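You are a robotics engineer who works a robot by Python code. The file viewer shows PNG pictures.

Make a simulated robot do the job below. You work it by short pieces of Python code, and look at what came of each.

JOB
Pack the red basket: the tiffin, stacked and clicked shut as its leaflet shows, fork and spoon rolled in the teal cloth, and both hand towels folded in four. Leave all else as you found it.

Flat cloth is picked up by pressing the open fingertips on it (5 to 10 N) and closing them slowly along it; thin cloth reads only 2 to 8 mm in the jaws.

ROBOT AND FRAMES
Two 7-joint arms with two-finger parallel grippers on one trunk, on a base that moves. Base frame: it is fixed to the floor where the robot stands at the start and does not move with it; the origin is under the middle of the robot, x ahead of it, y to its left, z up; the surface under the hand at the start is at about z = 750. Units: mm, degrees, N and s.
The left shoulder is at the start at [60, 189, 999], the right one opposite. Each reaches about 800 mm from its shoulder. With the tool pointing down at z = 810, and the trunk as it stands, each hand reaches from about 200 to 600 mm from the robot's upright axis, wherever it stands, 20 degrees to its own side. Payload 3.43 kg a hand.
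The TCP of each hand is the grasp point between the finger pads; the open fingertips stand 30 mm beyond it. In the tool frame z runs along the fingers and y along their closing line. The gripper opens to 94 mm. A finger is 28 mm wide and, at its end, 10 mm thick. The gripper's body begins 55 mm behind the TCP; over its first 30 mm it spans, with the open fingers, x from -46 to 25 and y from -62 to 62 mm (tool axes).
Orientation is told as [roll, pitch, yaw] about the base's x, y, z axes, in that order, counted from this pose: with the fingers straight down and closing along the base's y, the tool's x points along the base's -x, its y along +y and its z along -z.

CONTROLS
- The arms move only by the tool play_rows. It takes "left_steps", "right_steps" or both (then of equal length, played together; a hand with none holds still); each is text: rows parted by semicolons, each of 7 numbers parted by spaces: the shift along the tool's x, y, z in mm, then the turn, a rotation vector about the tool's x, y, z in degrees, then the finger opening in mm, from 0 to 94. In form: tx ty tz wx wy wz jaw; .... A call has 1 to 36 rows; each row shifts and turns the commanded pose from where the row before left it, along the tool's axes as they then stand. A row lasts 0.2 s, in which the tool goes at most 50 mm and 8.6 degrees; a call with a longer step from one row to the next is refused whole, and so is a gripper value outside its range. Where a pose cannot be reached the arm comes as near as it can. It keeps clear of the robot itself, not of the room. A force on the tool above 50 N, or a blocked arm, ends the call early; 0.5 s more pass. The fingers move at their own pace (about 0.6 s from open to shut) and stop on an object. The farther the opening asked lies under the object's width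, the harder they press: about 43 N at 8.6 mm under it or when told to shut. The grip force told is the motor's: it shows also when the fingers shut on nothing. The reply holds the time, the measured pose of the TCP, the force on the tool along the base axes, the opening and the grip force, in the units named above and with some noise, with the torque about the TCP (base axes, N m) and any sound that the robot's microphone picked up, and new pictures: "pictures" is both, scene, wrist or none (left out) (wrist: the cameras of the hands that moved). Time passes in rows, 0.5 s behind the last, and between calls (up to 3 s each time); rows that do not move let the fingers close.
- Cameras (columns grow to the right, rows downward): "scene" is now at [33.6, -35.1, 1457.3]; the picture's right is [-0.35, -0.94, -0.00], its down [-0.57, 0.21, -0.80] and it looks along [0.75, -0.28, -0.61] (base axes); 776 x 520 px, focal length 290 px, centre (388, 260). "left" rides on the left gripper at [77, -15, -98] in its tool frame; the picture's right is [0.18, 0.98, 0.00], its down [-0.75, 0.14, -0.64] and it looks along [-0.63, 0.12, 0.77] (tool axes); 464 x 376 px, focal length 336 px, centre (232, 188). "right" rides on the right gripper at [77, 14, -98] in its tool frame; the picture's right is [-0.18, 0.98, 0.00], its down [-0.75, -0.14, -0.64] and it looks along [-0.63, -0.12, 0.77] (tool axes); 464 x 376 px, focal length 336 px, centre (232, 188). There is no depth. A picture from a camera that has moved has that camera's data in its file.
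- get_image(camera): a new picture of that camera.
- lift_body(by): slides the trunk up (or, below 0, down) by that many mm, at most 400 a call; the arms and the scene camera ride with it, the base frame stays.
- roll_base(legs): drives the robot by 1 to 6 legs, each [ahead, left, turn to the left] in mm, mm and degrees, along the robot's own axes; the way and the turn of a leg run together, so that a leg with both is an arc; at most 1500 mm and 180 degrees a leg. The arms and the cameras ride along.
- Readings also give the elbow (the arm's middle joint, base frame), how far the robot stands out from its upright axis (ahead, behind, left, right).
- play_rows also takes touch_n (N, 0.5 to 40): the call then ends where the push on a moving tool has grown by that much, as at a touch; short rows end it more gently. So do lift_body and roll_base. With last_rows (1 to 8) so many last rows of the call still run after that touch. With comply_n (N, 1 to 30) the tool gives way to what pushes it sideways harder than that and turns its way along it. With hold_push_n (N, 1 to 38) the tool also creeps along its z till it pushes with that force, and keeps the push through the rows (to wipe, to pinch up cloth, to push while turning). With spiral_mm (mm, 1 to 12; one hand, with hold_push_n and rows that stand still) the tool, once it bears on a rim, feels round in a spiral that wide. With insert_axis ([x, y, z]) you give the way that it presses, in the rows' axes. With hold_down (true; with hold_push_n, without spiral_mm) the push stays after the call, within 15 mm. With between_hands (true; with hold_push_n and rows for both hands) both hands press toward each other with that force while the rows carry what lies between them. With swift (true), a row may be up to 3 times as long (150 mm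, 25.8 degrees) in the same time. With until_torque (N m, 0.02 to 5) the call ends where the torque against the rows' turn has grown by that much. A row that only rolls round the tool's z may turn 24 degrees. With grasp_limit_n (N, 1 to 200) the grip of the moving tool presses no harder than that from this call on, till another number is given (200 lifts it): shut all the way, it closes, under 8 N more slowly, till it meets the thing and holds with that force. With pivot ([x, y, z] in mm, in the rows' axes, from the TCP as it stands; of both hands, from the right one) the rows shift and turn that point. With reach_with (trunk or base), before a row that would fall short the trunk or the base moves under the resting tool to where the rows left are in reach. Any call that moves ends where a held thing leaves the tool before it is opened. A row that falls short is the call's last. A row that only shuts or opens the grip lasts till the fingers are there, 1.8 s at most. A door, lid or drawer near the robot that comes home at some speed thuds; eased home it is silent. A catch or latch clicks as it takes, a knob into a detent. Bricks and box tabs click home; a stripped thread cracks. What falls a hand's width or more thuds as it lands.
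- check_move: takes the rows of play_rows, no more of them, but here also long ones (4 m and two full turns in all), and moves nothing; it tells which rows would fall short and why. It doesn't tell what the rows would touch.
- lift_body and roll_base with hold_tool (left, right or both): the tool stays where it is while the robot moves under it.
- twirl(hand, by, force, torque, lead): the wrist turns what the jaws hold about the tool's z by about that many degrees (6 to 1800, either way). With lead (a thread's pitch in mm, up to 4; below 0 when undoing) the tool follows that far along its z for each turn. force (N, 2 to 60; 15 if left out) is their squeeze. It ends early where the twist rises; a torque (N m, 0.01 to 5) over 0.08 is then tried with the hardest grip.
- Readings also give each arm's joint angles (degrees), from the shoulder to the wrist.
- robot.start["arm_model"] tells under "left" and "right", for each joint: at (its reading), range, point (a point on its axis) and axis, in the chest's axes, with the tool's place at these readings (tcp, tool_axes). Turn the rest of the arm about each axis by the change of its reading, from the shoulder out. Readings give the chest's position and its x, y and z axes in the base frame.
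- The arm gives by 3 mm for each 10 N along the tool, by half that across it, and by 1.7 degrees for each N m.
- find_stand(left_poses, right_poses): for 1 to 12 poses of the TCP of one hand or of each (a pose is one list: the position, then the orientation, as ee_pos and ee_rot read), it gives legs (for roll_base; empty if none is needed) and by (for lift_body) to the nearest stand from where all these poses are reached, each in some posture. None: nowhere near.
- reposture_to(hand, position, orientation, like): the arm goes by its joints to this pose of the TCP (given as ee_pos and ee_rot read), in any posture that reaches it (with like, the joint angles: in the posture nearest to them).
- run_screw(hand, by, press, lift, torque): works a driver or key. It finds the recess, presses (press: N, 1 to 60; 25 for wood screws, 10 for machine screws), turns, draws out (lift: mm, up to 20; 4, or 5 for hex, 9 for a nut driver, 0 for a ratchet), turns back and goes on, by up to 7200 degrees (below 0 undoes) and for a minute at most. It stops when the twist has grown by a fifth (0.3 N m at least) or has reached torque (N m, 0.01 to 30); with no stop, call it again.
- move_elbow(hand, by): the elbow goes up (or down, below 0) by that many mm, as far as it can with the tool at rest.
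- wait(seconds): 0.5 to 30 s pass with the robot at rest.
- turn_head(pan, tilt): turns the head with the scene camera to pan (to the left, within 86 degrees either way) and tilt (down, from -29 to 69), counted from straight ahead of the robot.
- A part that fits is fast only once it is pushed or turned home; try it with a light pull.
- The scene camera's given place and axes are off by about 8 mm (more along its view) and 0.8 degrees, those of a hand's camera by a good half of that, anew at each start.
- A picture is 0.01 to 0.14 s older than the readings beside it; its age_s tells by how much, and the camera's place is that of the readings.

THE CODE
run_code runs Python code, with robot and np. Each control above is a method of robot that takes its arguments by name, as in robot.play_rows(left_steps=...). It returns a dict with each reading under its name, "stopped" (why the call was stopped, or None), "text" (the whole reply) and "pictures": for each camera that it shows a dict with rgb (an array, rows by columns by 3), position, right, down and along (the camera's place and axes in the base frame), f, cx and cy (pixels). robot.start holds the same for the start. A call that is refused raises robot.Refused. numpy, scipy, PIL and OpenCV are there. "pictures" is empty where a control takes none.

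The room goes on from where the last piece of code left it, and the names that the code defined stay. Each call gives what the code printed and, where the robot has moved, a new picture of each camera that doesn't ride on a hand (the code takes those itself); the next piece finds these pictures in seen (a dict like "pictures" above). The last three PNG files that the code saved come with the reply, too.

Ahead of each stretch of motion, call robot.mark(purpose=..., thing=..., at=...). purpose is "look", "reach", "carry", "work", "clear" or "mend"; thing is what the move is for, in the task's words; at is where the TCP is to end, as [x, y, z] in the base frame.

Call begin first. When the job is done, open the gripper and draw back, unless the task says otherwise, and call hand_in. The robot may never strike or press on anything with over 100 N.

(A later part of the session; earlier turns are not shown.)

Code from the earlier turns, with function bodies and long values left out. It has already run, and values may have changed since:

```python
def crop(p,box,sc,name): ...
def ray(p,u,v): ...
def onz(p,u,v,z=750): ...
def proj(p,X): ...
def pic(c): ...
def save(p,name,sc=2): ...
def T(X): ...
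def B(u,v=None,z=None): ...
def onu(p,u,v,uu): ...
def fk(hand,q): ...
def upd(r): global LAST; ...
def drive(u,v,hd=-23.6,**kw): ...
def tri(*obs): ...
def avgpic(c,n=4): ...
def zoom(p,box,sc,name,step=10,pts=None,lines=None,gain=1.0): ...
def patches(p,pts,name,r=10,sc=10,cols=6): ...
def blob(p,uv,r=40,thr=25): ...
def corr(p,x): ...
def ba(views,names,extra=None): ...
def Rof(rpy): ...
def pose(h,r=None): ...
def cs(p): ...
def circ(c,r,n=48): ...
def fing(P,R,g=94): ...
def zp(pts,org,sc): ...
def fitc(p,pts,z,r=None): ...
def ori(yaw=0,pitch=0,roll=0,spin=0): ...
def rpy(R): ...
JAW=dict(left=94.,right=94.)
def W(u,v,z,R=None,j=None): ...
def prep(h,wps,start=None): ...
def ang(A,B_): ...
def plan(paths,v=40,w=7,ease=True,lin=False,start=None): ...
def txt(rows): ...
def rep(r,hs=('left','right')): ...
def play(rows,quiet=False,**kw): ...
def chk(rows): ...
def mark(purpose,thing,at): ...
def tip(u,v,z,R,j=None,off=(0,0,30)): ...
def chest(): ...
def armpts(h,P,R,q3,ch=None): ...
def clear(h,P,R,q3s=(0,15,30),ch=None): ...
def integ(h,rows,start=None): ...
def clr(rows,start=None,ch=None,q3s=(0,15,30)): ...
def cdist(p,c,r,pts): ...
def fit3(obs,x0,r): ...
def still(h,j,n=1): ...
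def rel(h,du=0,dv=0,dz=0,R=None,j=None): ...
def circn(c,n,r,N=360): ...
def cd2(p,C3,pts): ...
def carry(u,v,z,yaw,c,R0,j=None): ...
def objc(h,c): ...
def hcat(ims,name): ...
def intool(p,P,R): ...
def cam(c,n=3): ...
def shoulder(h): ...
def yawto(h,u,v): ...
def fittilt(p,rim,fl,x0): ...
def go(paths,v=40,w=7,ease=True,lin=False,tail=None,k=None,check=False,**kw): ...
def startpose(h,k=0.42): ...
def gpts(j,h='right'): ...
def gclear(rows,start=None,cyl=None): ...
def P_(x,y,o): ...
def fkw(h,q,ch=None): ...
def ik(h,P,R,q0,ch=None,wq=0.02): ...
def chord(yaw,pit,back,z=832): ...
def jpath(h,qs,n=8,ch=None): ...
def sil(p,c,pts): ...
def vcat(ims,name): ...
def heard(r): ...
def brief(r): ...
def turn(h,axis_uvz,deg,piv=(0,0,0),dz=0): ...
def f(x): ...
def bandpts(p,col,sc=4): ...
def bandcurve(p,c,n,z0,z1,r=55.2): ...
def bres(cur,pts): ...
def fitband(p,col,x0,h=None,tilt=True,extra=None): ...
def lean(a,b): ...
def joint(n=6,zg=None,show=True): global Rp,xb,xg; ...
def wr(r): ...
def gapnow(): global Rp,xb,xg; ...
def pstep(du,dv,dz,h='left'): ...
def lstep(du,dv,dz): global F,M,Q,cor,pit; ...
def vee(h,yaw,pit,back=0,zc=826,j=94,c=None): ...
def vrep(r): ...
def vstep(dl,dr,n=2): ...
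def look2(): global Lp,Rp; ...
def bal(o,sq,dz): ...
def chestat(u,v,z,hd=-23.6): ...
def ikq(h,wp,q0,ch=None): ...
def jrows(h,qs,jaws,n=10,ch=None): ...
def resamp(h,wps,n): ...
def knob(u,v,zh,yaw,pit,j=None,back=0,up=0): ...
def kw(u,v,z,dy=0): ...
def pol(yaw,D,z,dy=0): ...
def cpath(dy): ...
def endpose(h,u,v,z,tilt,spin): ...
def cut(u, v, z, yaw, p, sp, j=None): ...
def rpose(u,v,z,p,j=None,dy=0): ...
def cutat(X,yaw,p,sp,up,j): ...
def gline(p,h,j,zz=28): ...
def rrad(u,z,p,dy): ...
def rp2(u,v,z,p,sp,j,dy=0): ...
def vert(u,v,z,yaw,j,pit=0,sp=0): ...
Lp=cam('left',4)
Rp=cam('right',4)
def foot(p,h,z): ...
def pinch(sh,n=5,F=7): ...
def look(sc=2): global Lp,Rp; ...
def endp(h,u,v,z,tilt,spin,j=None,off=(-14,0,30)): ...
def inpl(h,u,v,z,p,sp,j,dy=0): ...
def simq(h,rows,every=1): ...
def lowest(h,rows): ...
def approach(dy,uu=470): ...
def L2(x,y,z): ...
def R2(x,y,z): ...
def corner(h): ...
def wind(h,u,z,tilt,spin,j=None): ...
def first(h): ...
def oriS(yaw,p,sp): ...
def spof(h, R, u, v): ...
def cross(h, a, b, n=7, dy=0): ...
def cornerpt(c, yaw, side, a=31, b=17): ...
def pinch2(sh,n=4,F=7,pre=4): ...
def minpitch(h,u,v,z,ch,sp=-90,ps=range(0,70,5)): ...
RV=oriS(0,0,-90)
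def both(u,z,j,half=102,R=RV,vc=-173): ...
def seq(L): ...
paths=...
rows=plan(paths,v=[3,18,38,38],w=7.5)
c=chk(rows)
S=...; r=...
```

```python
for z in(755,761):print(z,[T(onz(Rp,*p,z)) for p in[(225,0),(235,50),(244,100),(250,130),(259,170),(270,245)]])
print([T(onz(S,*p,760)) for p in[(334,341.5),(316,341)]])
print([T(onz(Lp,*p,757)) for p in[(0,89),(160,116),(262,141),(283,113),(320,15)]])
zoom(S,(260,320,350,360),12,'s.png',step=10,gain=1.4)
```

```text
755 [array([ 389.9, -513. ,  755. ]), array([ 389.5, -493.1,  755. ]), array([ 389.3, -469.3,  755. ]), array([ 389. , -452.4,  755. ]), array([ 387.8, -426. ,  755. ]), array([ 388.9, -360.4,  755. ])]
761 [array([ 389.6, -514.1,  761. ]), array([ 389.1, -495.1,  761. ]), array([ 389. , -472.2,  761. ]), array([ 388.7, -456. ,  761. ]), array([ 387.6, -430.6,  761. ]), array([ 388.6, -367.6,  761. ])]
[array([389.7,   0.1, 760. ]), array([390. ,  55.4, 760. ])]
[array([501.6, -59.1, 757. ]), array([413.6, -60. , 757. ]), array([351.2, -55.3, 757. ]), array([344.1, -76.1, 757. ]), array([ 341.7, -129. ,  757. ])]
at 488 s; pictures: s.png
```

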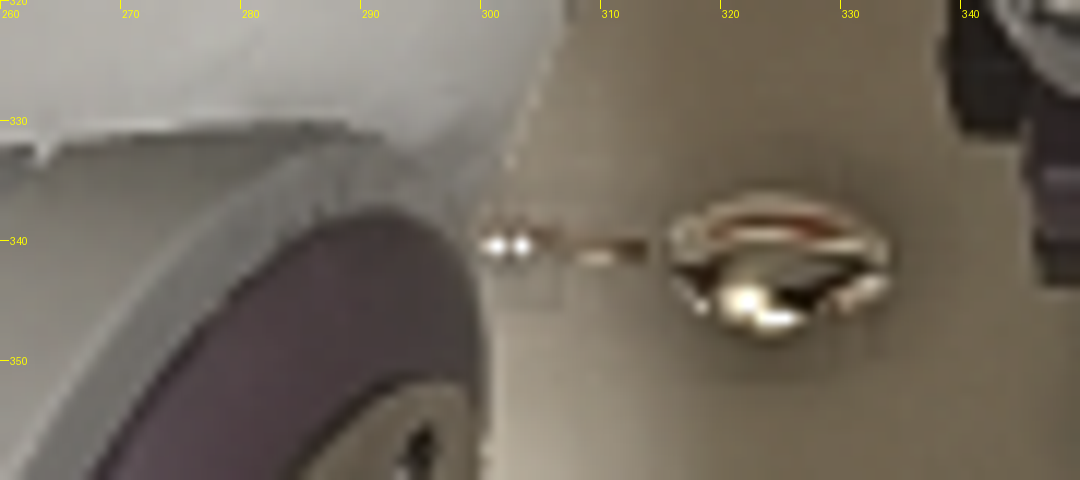

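```python
mark('reach','fork and spoon',(389,-477,786))
paths={'left':[tip(385,20,805,RV,26),tip(395,118,790,RV,26),tip(395,122,778,RV,26)],
       'right':[tip(389,-476,775,RV,24),tip(389,-477,764,RV,24),tip(389,-477,757,RV,24)]}
rows=plan(paths,v=[38,34,14],w=7.5)
r=play(rows,quiet=True);brief(r)
look()
```

```text
left [394.1 122.4 807.9] F [ 0.3 -0.3  0.2] Tq [0.01, 0.04, 0.01] gap 26.7 |  right [ 389.4 -477.2  788. ] F [-0.4  0.  -0.1] Tq [-0.01, -0.05, 0.0] gap 23.8 |[]
at 490 s; pictures: scene, a.png
```

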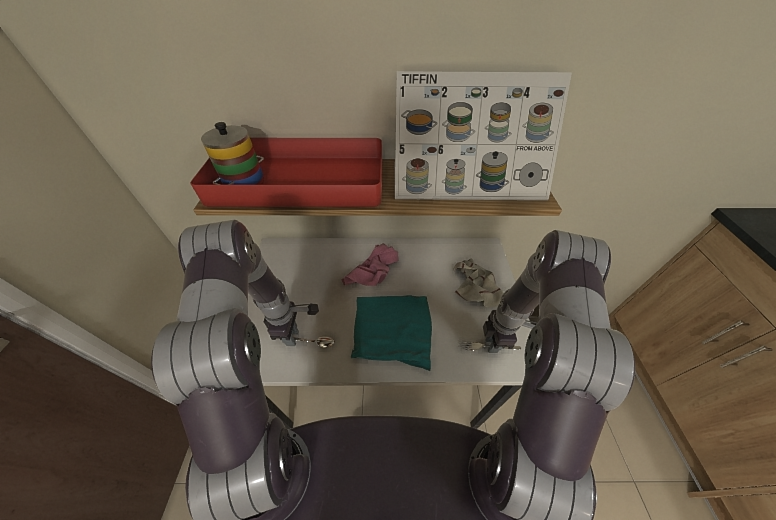

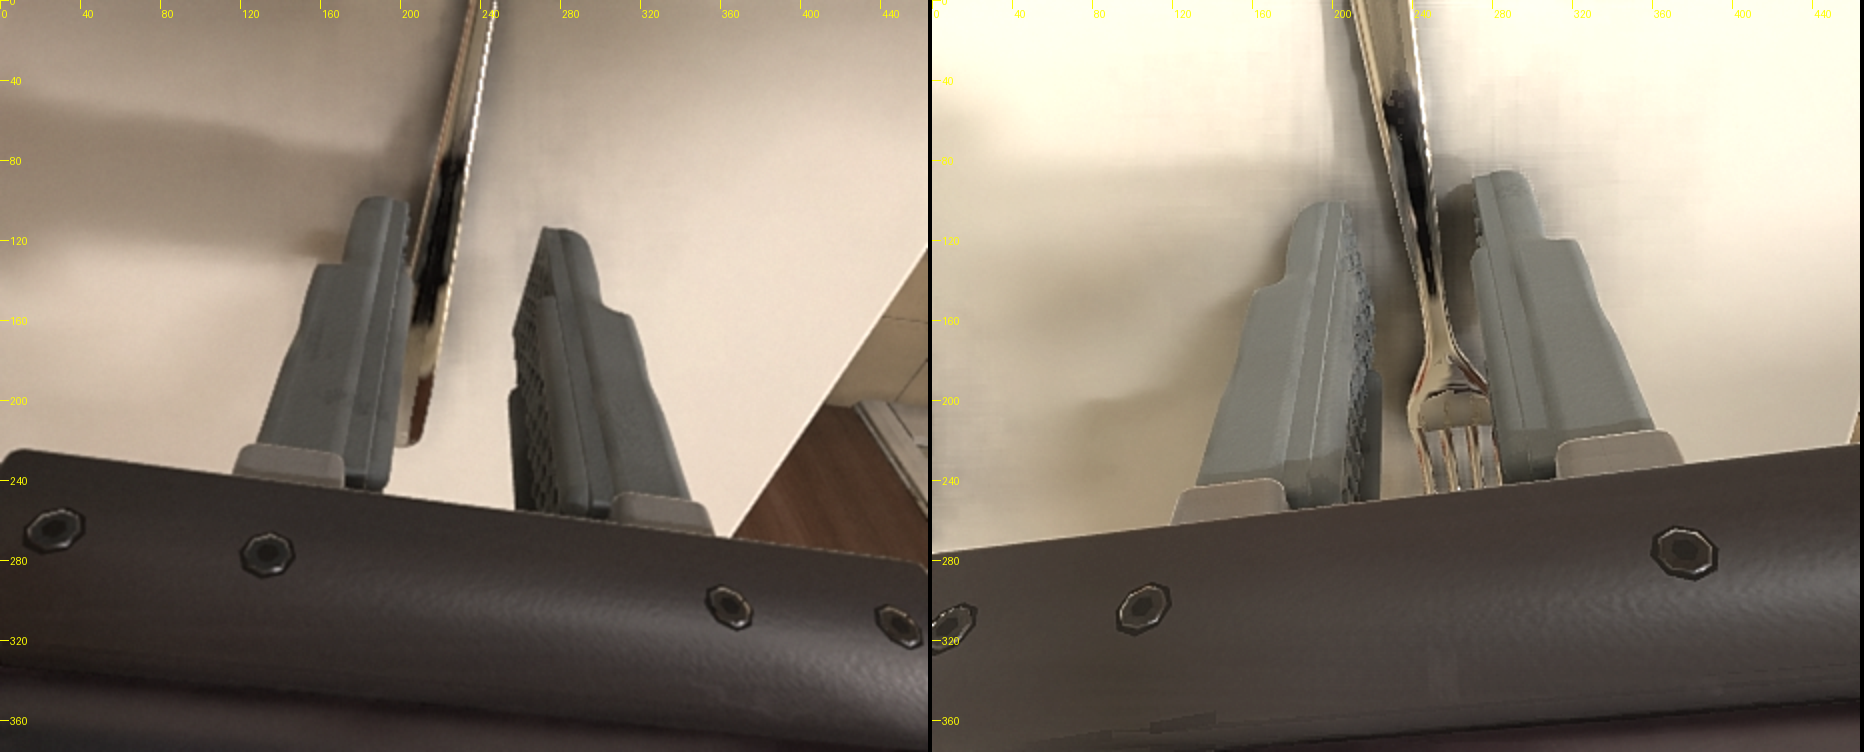

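```python
for z in(758,766):print(z,[T(onz(Lp,*p,z)) for p in[(239,0),(230,50),(222,100),(214,150),(204,220)]])
a=T(onz(Lp,230,50,760));b=T(onz(Lp,214,150,765));yw=-np.degrees(np.arctan2(b[0]-a[0],b[1]-a[1]));ug=np.interp(120,[a[1],b[1]],[a[0],b[0]]);print(yw,ug)
SPY=yw
rows=plan({'left':[tip(ug,120,766,oriS(yw,0,-90),26),tip(ug,120,758,oriS(yw,0,-90),26)],'right':[tip(389,-477,756,RV,24),tip(389,-477,754,RV,24)]},v=[12,8])
r=play(rows,quiet=True);brief(r)
r=play({h:[[0]*6+[JAW[h]]]*4+[[0]*7] for h in('left','right')},hold_push_n=2.5,quiet=True);brief(r)
look()
```

```text
758 [array([399.8,  74.7, 758. ]), array([399.9,  94.1, 758. ]), array([399.5, 117.4, 758. ]), array([399., 146., 758.]), array([397.3, 199.2, 758. ])]
766 [array([400.2,  73.2, 766. ]), array([400.3,  91.5, 766. ]), array([399.9, 113.6, 766. ]), array([399.4, 140.7, 766. ]), array([397.8, 191. , 766. ])]
0.7425791834840038 399.6480837459902
  left [400.3 119.8 788. ] F [ 0.2 -0.1  0.3] Tq [-0.02, 0.01, 0.01] gap 26.7 |  right [ 388.8 -477.2  783.3] F [-0.3 -0.   0.1] Tq [-0.01, -0.04, 0.0] gap 23.8 |[] 
  left [399.6 119.7 785.3] F [ 0.6 -0.   1. ] Tq [-0.1, 0.05, 0.03] gap 8.9 |  right [ 388.6 -477.3  781.1] F [-0.4 -0.4  1.1] Tq [-0.06, 0.05, 0.01] gap 6.6 |[]
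at 493 s; pictures: scene, a.png
```

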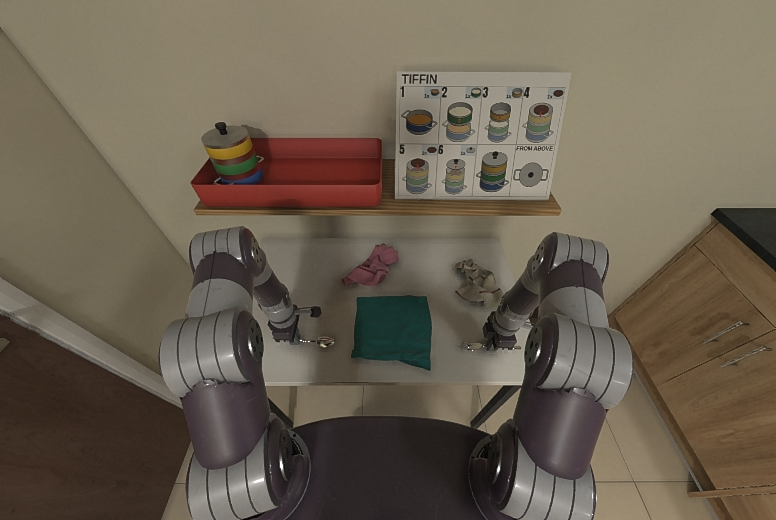

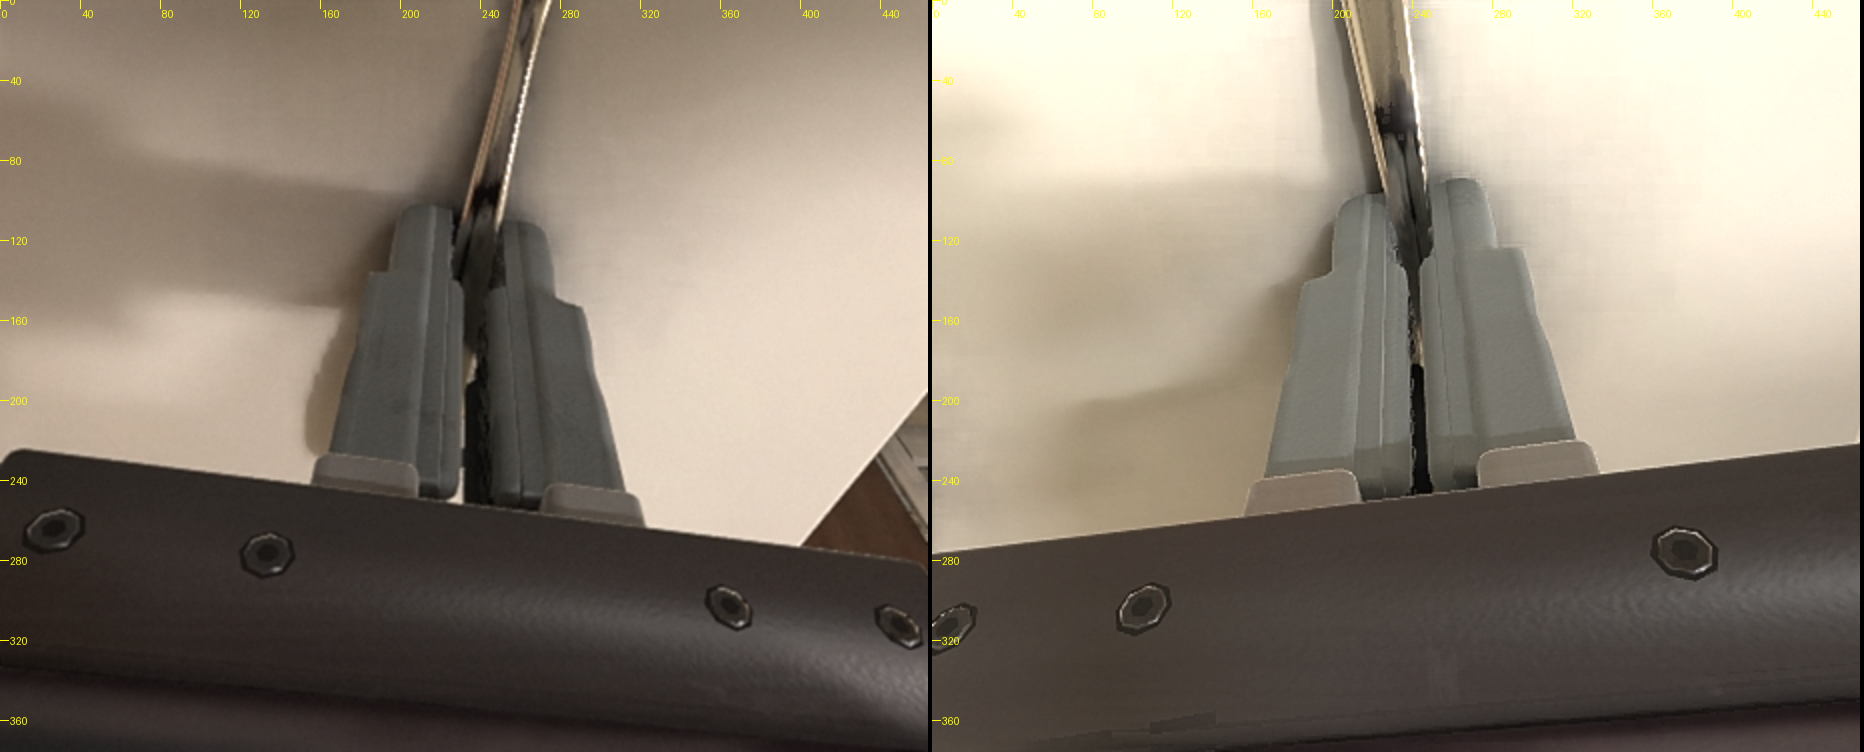

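```python
mark('carry','fork',(436,-196,783))
RSp=oriS(0,0,-90)
paths={'right':[tip(391,-470,768,RV,0),tip(415,-350,778,RV,0),tip(434,-215,772,RV,0),tip(436,-197,760,RV,0),tip(436,-196,753.2,RV,0)],
       'left':[tip(400,119,762,RSp,0),tip(406,105,777,RSp,0),tip(416,82,785,RSp,0),tip(418,78,786,RSp,0),tip(419,76,786,RSp,0)]}
rows=plan(paths,v=[12,34,34,16,7],w=7.5)
rows['right']+=[[0]*6+[22]];rows['left']+=[[0]*7]
c=chk(rows)
if 'every row' in c['text']:
    r=play(rows,quiet=True);brief(r)
    look()
    S=cam('scene',4);zoom(S,(300,280,460,385),7,'s.png',step=10,gain=1.5)
```

```text
14 rows: every row is in reach
  left [419.1  76.6 815.5] F [ 0.1  0.2 -0.5] Tq [-0.03, 0.03, 0.02] gap 8.9 |  right [ 437.1 -196.4  782.6] F [-0.5  1.1  2.7] Tq [0.01, -0.01, 0.0] gap 21.4 |[]
at 497 s; pictures: scene, a.png, s.png
```

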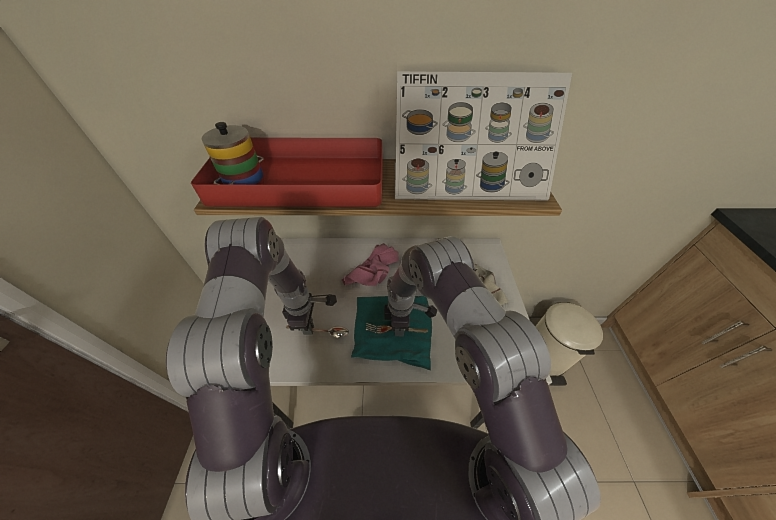

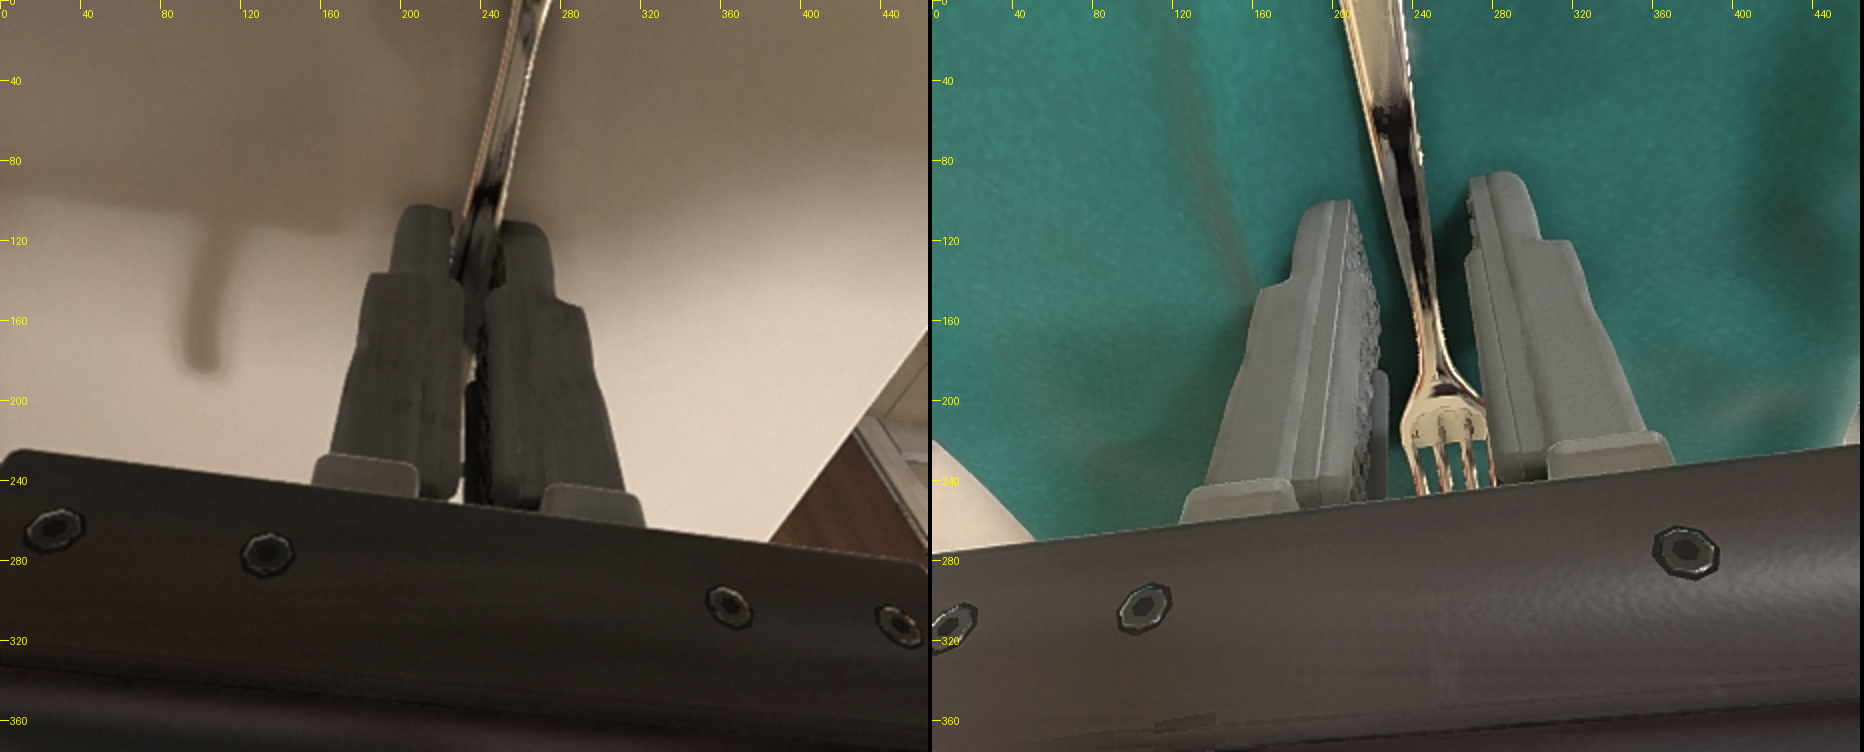

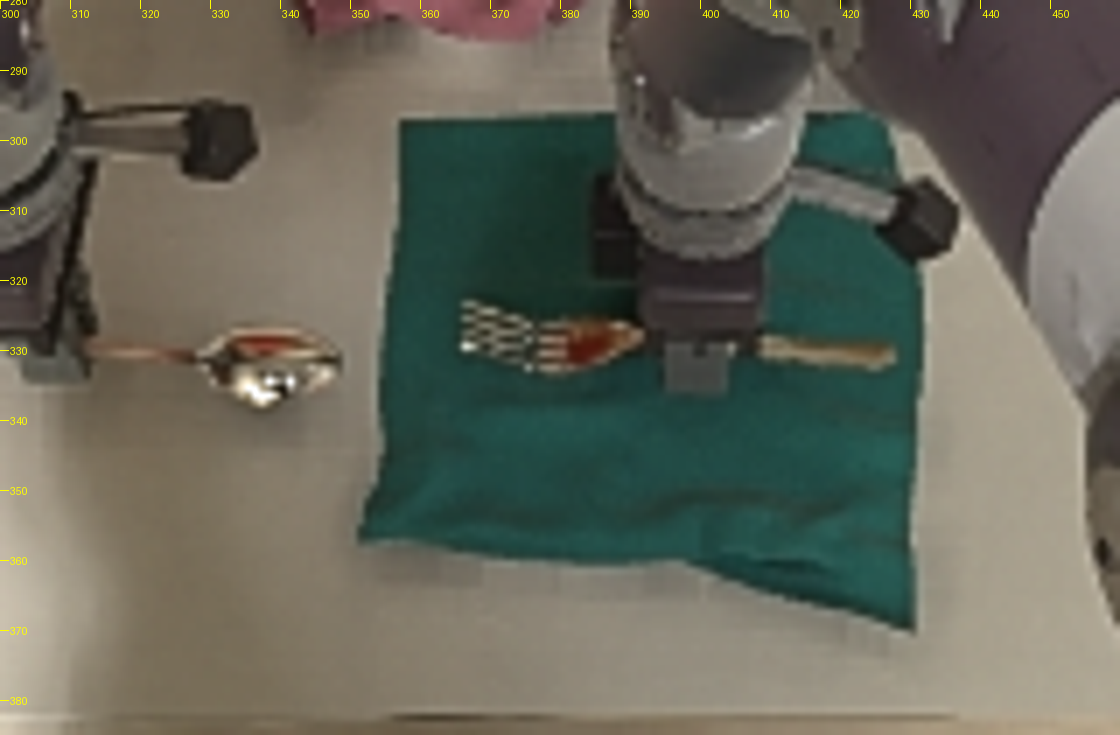

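```python
print('end',T(onz(S,428,331,756)),'tines',T(onz(S,365.7,326.5,768)),'edges',T(onz(S,354.8,329,754)),T(onz(S,431.7,331,754)))
print('spoon tip',T(onz(S,348.7,333,790)),'fingers L',T(onz(S,307.5,333,786)),'R',T(onz(S,399.5,336,753)))
```

```text
end [ 434.  -289.5  756. ] tines [438.4 -92.8 768. ] edges [436.3 -57.6 754. ] [ 435.4 -301.5  754. ]
spoon tip [403.6 -45.3 790. ] fingers L [402.5  79.8 786. ] R [ 416.2 -199.5  753. ]
at 497 s; pictures: none, as the robot has not moved
```

```python
mark('carry','fork',(436,-185,784))
Rt=pose('right')[1].T
f=lambda du,dv,dz,j:list(Rt@B(du,dv,dz))+[0,0,0,j]
r=play({'right':[f(0,0,1.8,22),f(0,0,0,0),f(0,2,4,0),f(0,8,0,0),f(0,1,-3.6,0),f(0,0,0,22)]},quiet=True);brief(r)
mark('carry','spoon',(428,-155,795))
paths={'right':[tip(436,-186,778,RV,24),tip(410,-290,800,RV,24),tip(365,-360,800,RV,24),tip(350,-372,798,RV,24)],
       'left':[tip(420,70,789,RSp,0),tip(425,-30,792,RSp,0),tip(428,-140,786,RSp,0),tip(428,-155,775,RSp,0)]}
rows=plan(paths,v=[14,36,34,12],w=7.5)
c=chk(rows)
if 'every row' in c['text']:
    r=play(rows,quiet=True);brief(r)
    look()
    S=cam('scene',4);zoom(S,(330,280,470,385),8,'s.png',step=10,gain=1.5)
```

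```text
left [419.7  76.  815.1] F [ 0.1 -0.2 -0.3] Tq [0.03, 0.01, 0.02] gap 8.9 |  right [ 437.4 -185.6  784.1] F [-0.3 -0.1  0. ] Tq [0.0, -0.03, -0.01] gap 21.8 |[] 
11 rows: every row is in reach
  left [ 428.5 -154.6  806.1] F [ 0.1 -0.1 -0.3] Tq [0.01, 0.0, 0.0] gap 8.9 |  right [ 349.6 -371.3  826.9] F [-0.2 -0.1  0.1] Tq [0.01, -0.03, -0.01] gap 21.8 |[]
at 502 s; pictures: scene, a.png, s.png
```

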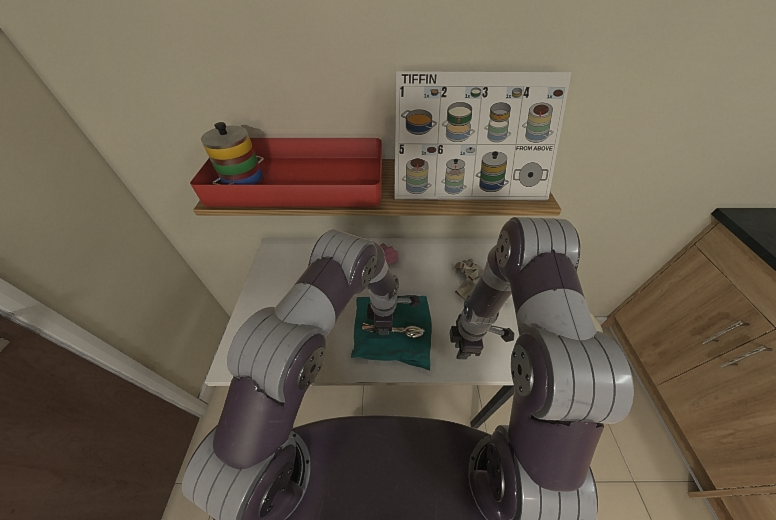

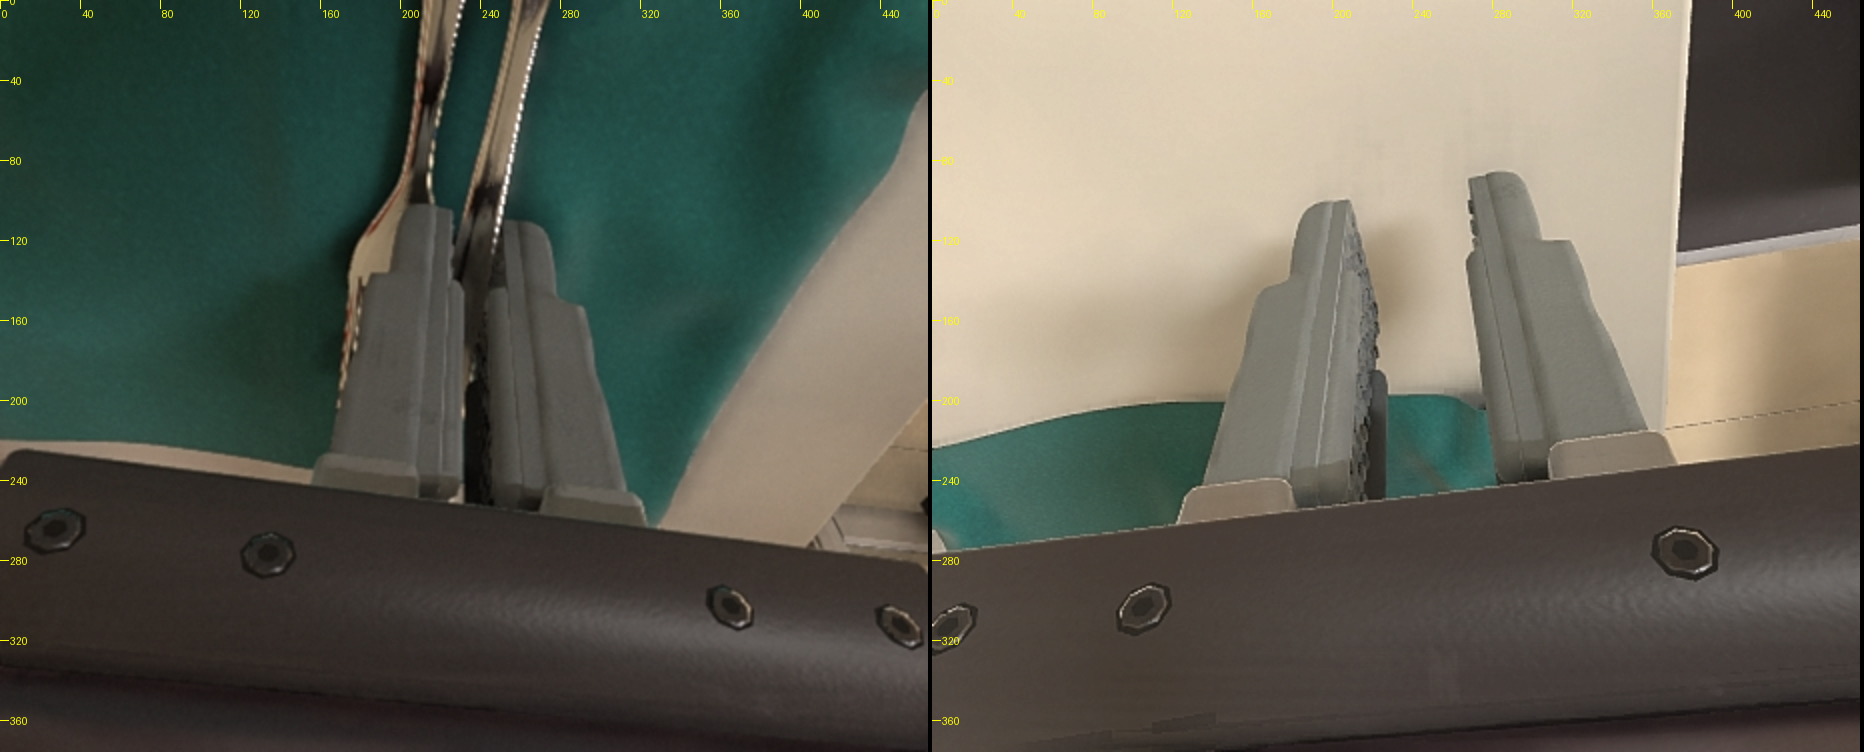

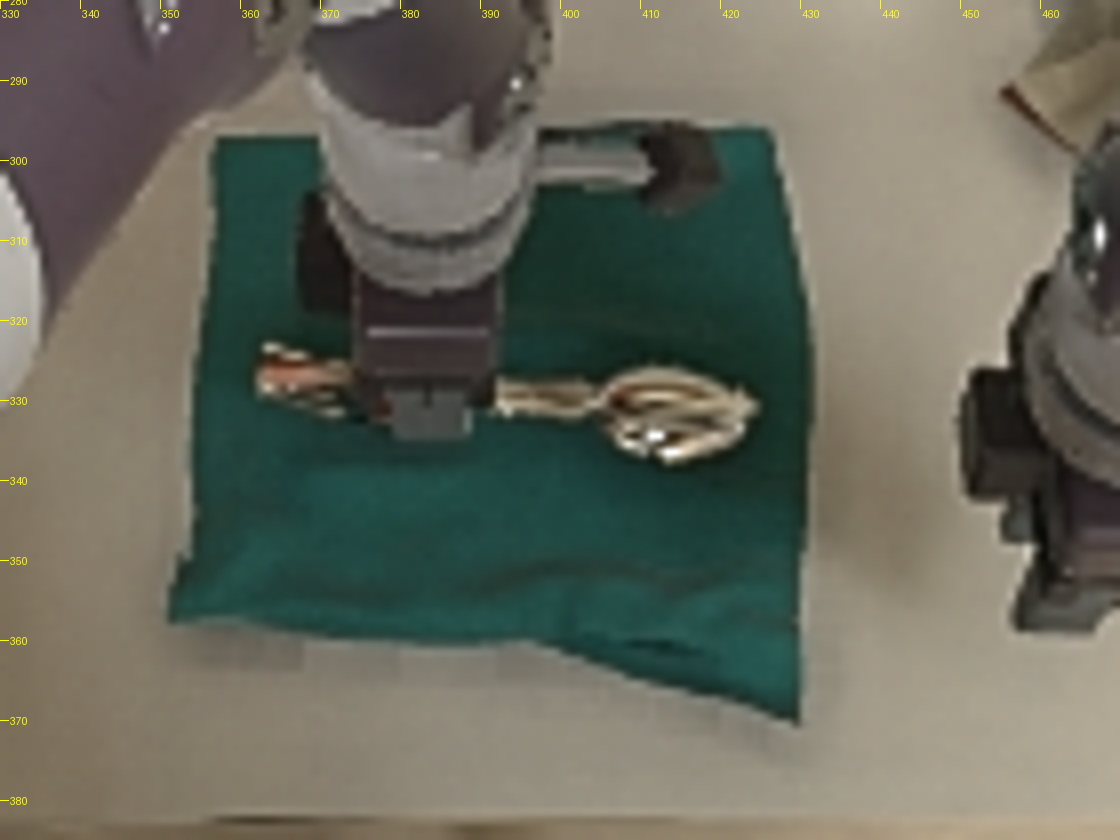

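```python
Rt=pose('left')[1].T
f=lambda du,dv,dz,j:list(Rt@B(du,dv,dz))+[0,0,0,j]
r=play({'left':[f(2.5,0,-4,0)]+[f(0,0,-3,0)]*5},touch_n=1.5,quiet=True);brief(r)
r=play(still('left',17),quiet=True)
mark('reach','teal cloth',(366,-74,800))
z0=T(pose('left')[0])[2]-30
paths={'left':[tip(431,-154,z0+20,RV,18),tip(400,-105,798,RV,24),tip(367,-76,778,RV,24),tip(366,-74,768,RV,24)],
       'right':[tip(348,-362,796,RV,24),tip(343,-325,790,RV,24),tip(339,-279,774,oriS(-3,0,-90),24),tip(339,-276,764,oriS(-3,0,-90),24)]}
rows=plan(paths,v=[14,34,30,12],w=7.5)
c=chk(rows)
if 'every row' in c['text']:
    r=play(rows,quiet=True);brief(r)
    look()
    S=cam('scene',4);zoom(S,(330,280,470,385),8,'s.png',step=10,gain=1.5)
```

```text
left [ 430.5 -154.8  796.7] F [ 0.4 -0.   0.8] Tq [-0.0, 0.01, 0.01] gap 8.9 |  right [ 349.6 -371.4  826.9] F [-0.2  0.   0. ] Tq [-0.0, -0.02, 0.0] gap 21.8 |[] stopped in row 5 (left hand): the force on the tool changed by as much as was asked; the commanded pose now lies on the row's line, as far along as the tool got
7 rows: every row is in reach
  left [366.8 -73.4 797.5] F [ 0.4 -0.2  0.5] Tq [-0.01, 0.04, 0.01] gap 23.8 |  right [ 338.9 -275.9  794.6] F [-0.2  0.  -0.2] Tq [-0.02, -0.03, -0.01] gap 21.8 |[]
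at 507 s; pictures: scene, a.png, s.png
```

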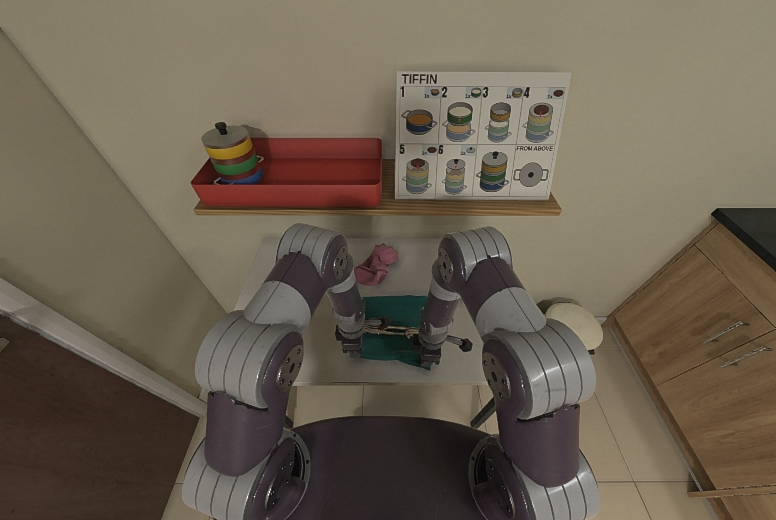

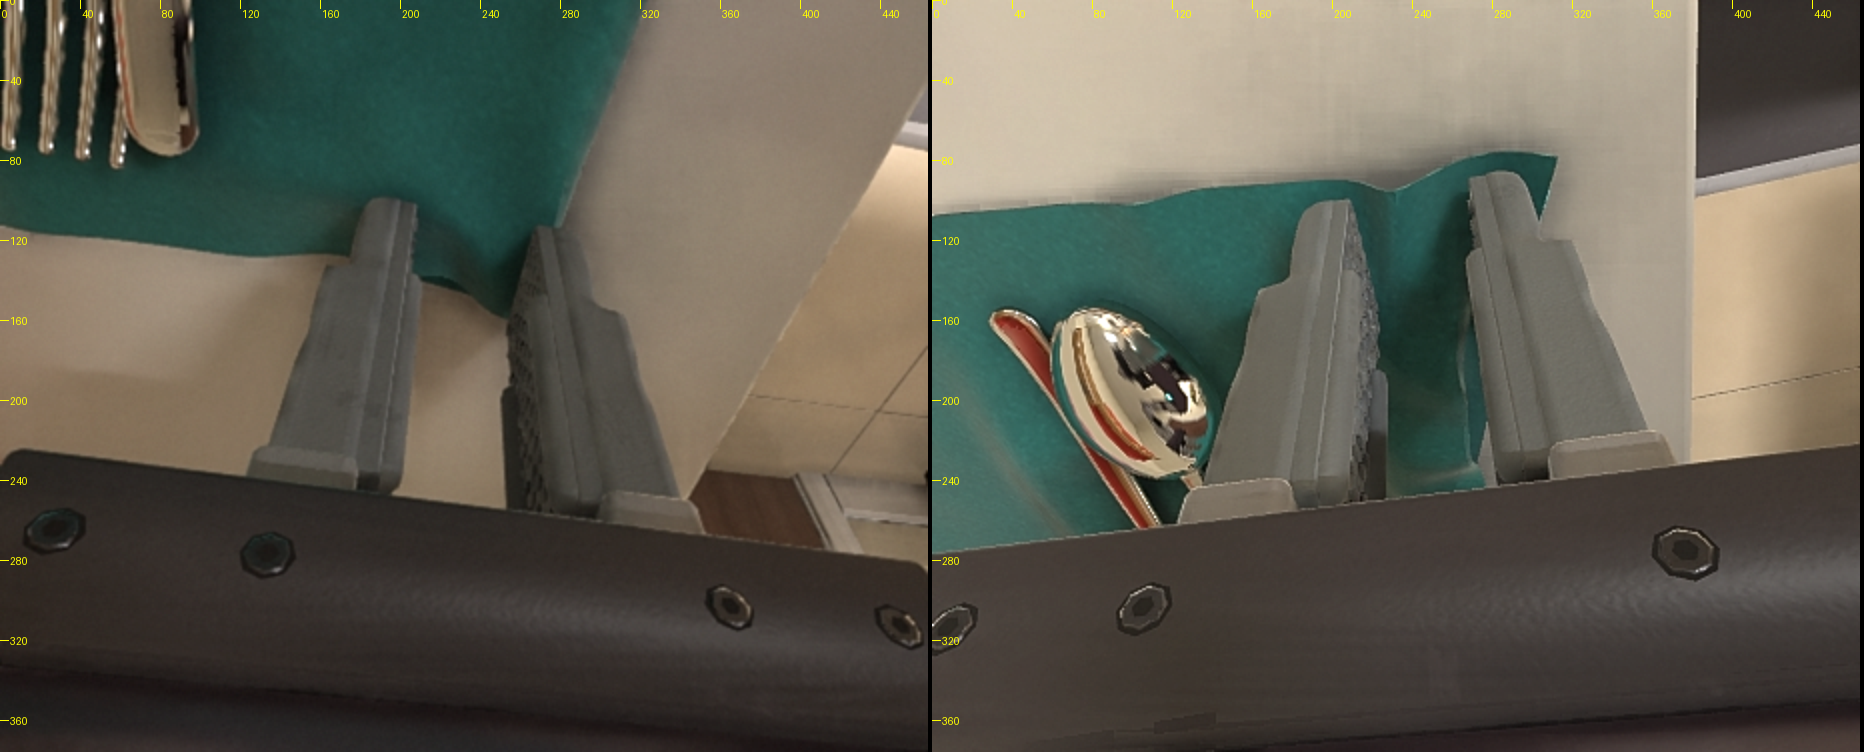

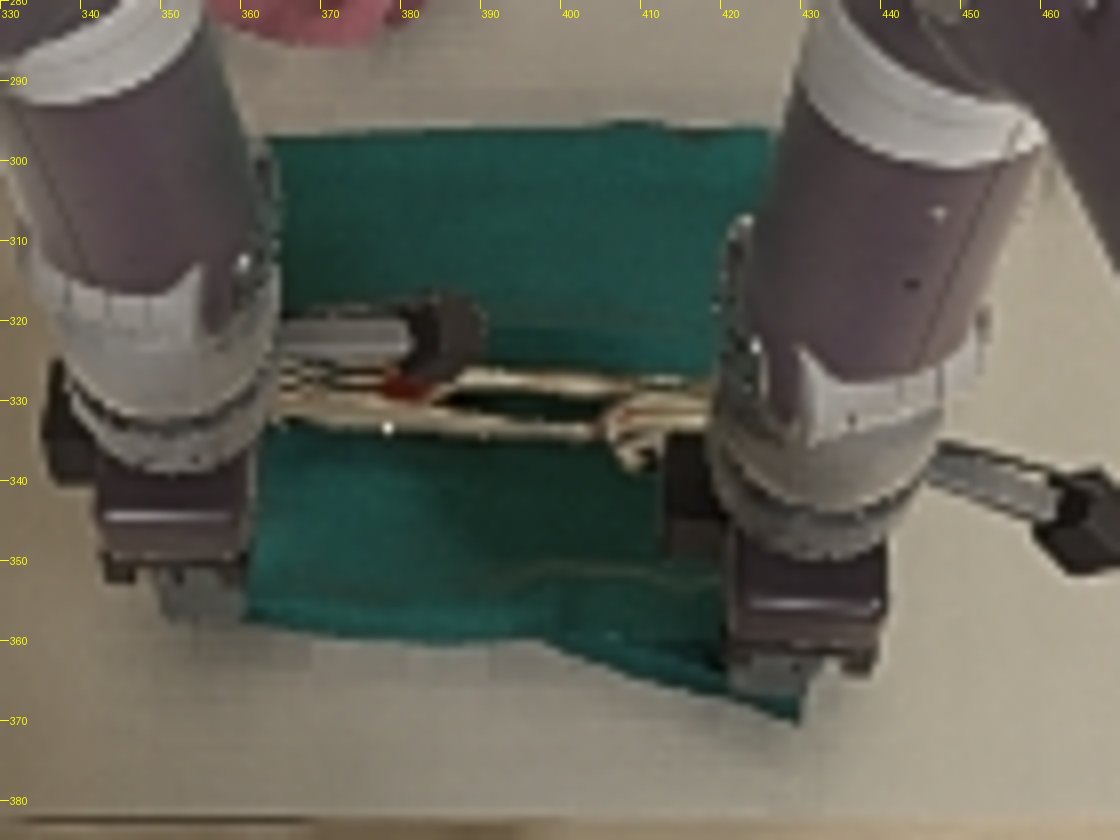

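```python
print('bundle L',[T(onz(Lp,*p,770)) for p in[(3,73),(98,70)]],'R',[T(onz(Rp,*p,757)) for p in[(30,160),(140,205)]])
mark('work','teal cloth',(366,-74,787))
r=go({'left':[tip(366,-74,760,RV,24)],'right':[tip(339,-276,755.5,oriS(-3,0,-90),25)]},v=10,quiet=True)
r=pinch2({'left':(1,0),'right':(1,0)},n=2,pre=3);brief(r)
look()
```

```text
bundle L [array([457.6, -84.3, 770. ]), array([421.8, -92.2, 770. ])] R [array([ 442.2, -276.1,  757. ]), array([ 403.2, -236.7,  757. ])]
  left [375.6 -74.4 786. ] F [-1.4 -0.2  7.9] Tq [0.01, 0.09, 0.02] gap 0.0 |  right [ 348.9 -275.3  782.2] F [-1.6  0.1  6.5] Tq [-0.0, 0.03, 0.0] gap 1.7 |[]
at 509 s; pictures: scene, a.png
```

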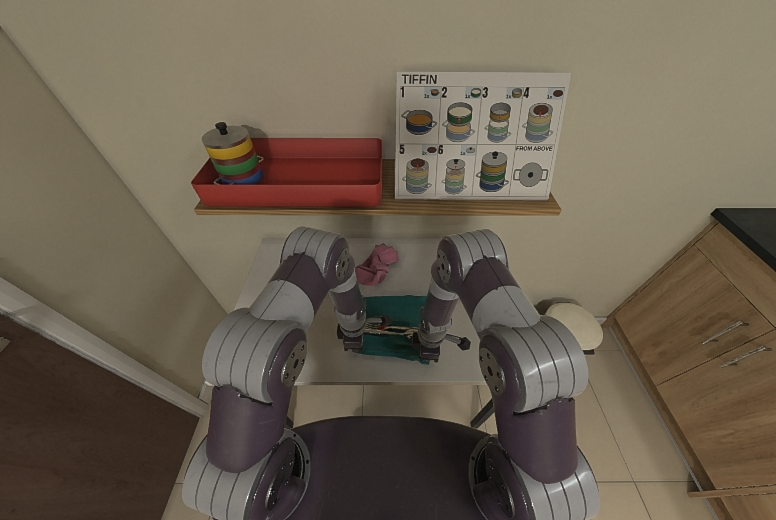

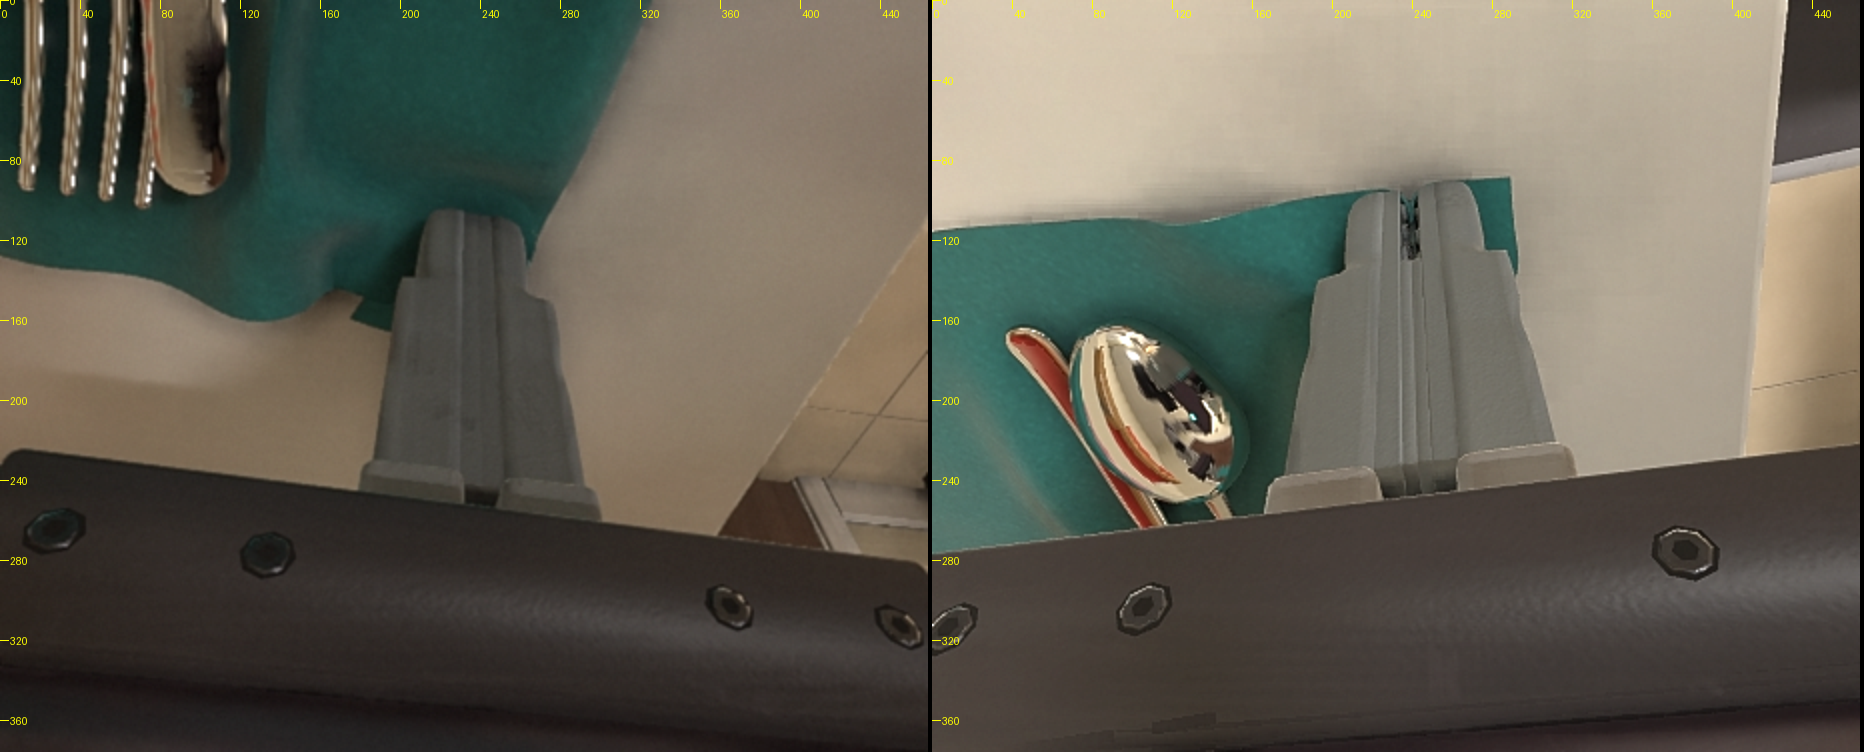

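```python
mark('mend','teal cloth',(378,-74,786))
Rt=pose('left')[1].T
f=lambda du,dv,dz,j:list(Rt@B(du,dv,dz))+[0,0,0,j]
r=play({'left':[f(-7,0,0.5,0),f(-13,0,0.5,0),f(0,0,12,0),f(4,0,2,42)]},quiet=True);brief(r)
look()
print([T(onz(Lp,*p,757)) for p in[(232,188)]])
```

```text
left [360.  -74.3 798.6] F [ 0.2 -0.2  0.3] Tq [0.01, 0.01, 0.0] gap 42.2 |  right [ 349.2 -275.2  782.2] F [-1.4 -0.2  5.3] Tq [-0.02, 0.04, -0.01] gap 1.7 |[] 
[array([352. , -33.6, 757. ])]
at 511 s; pictures: scene, a.png
```

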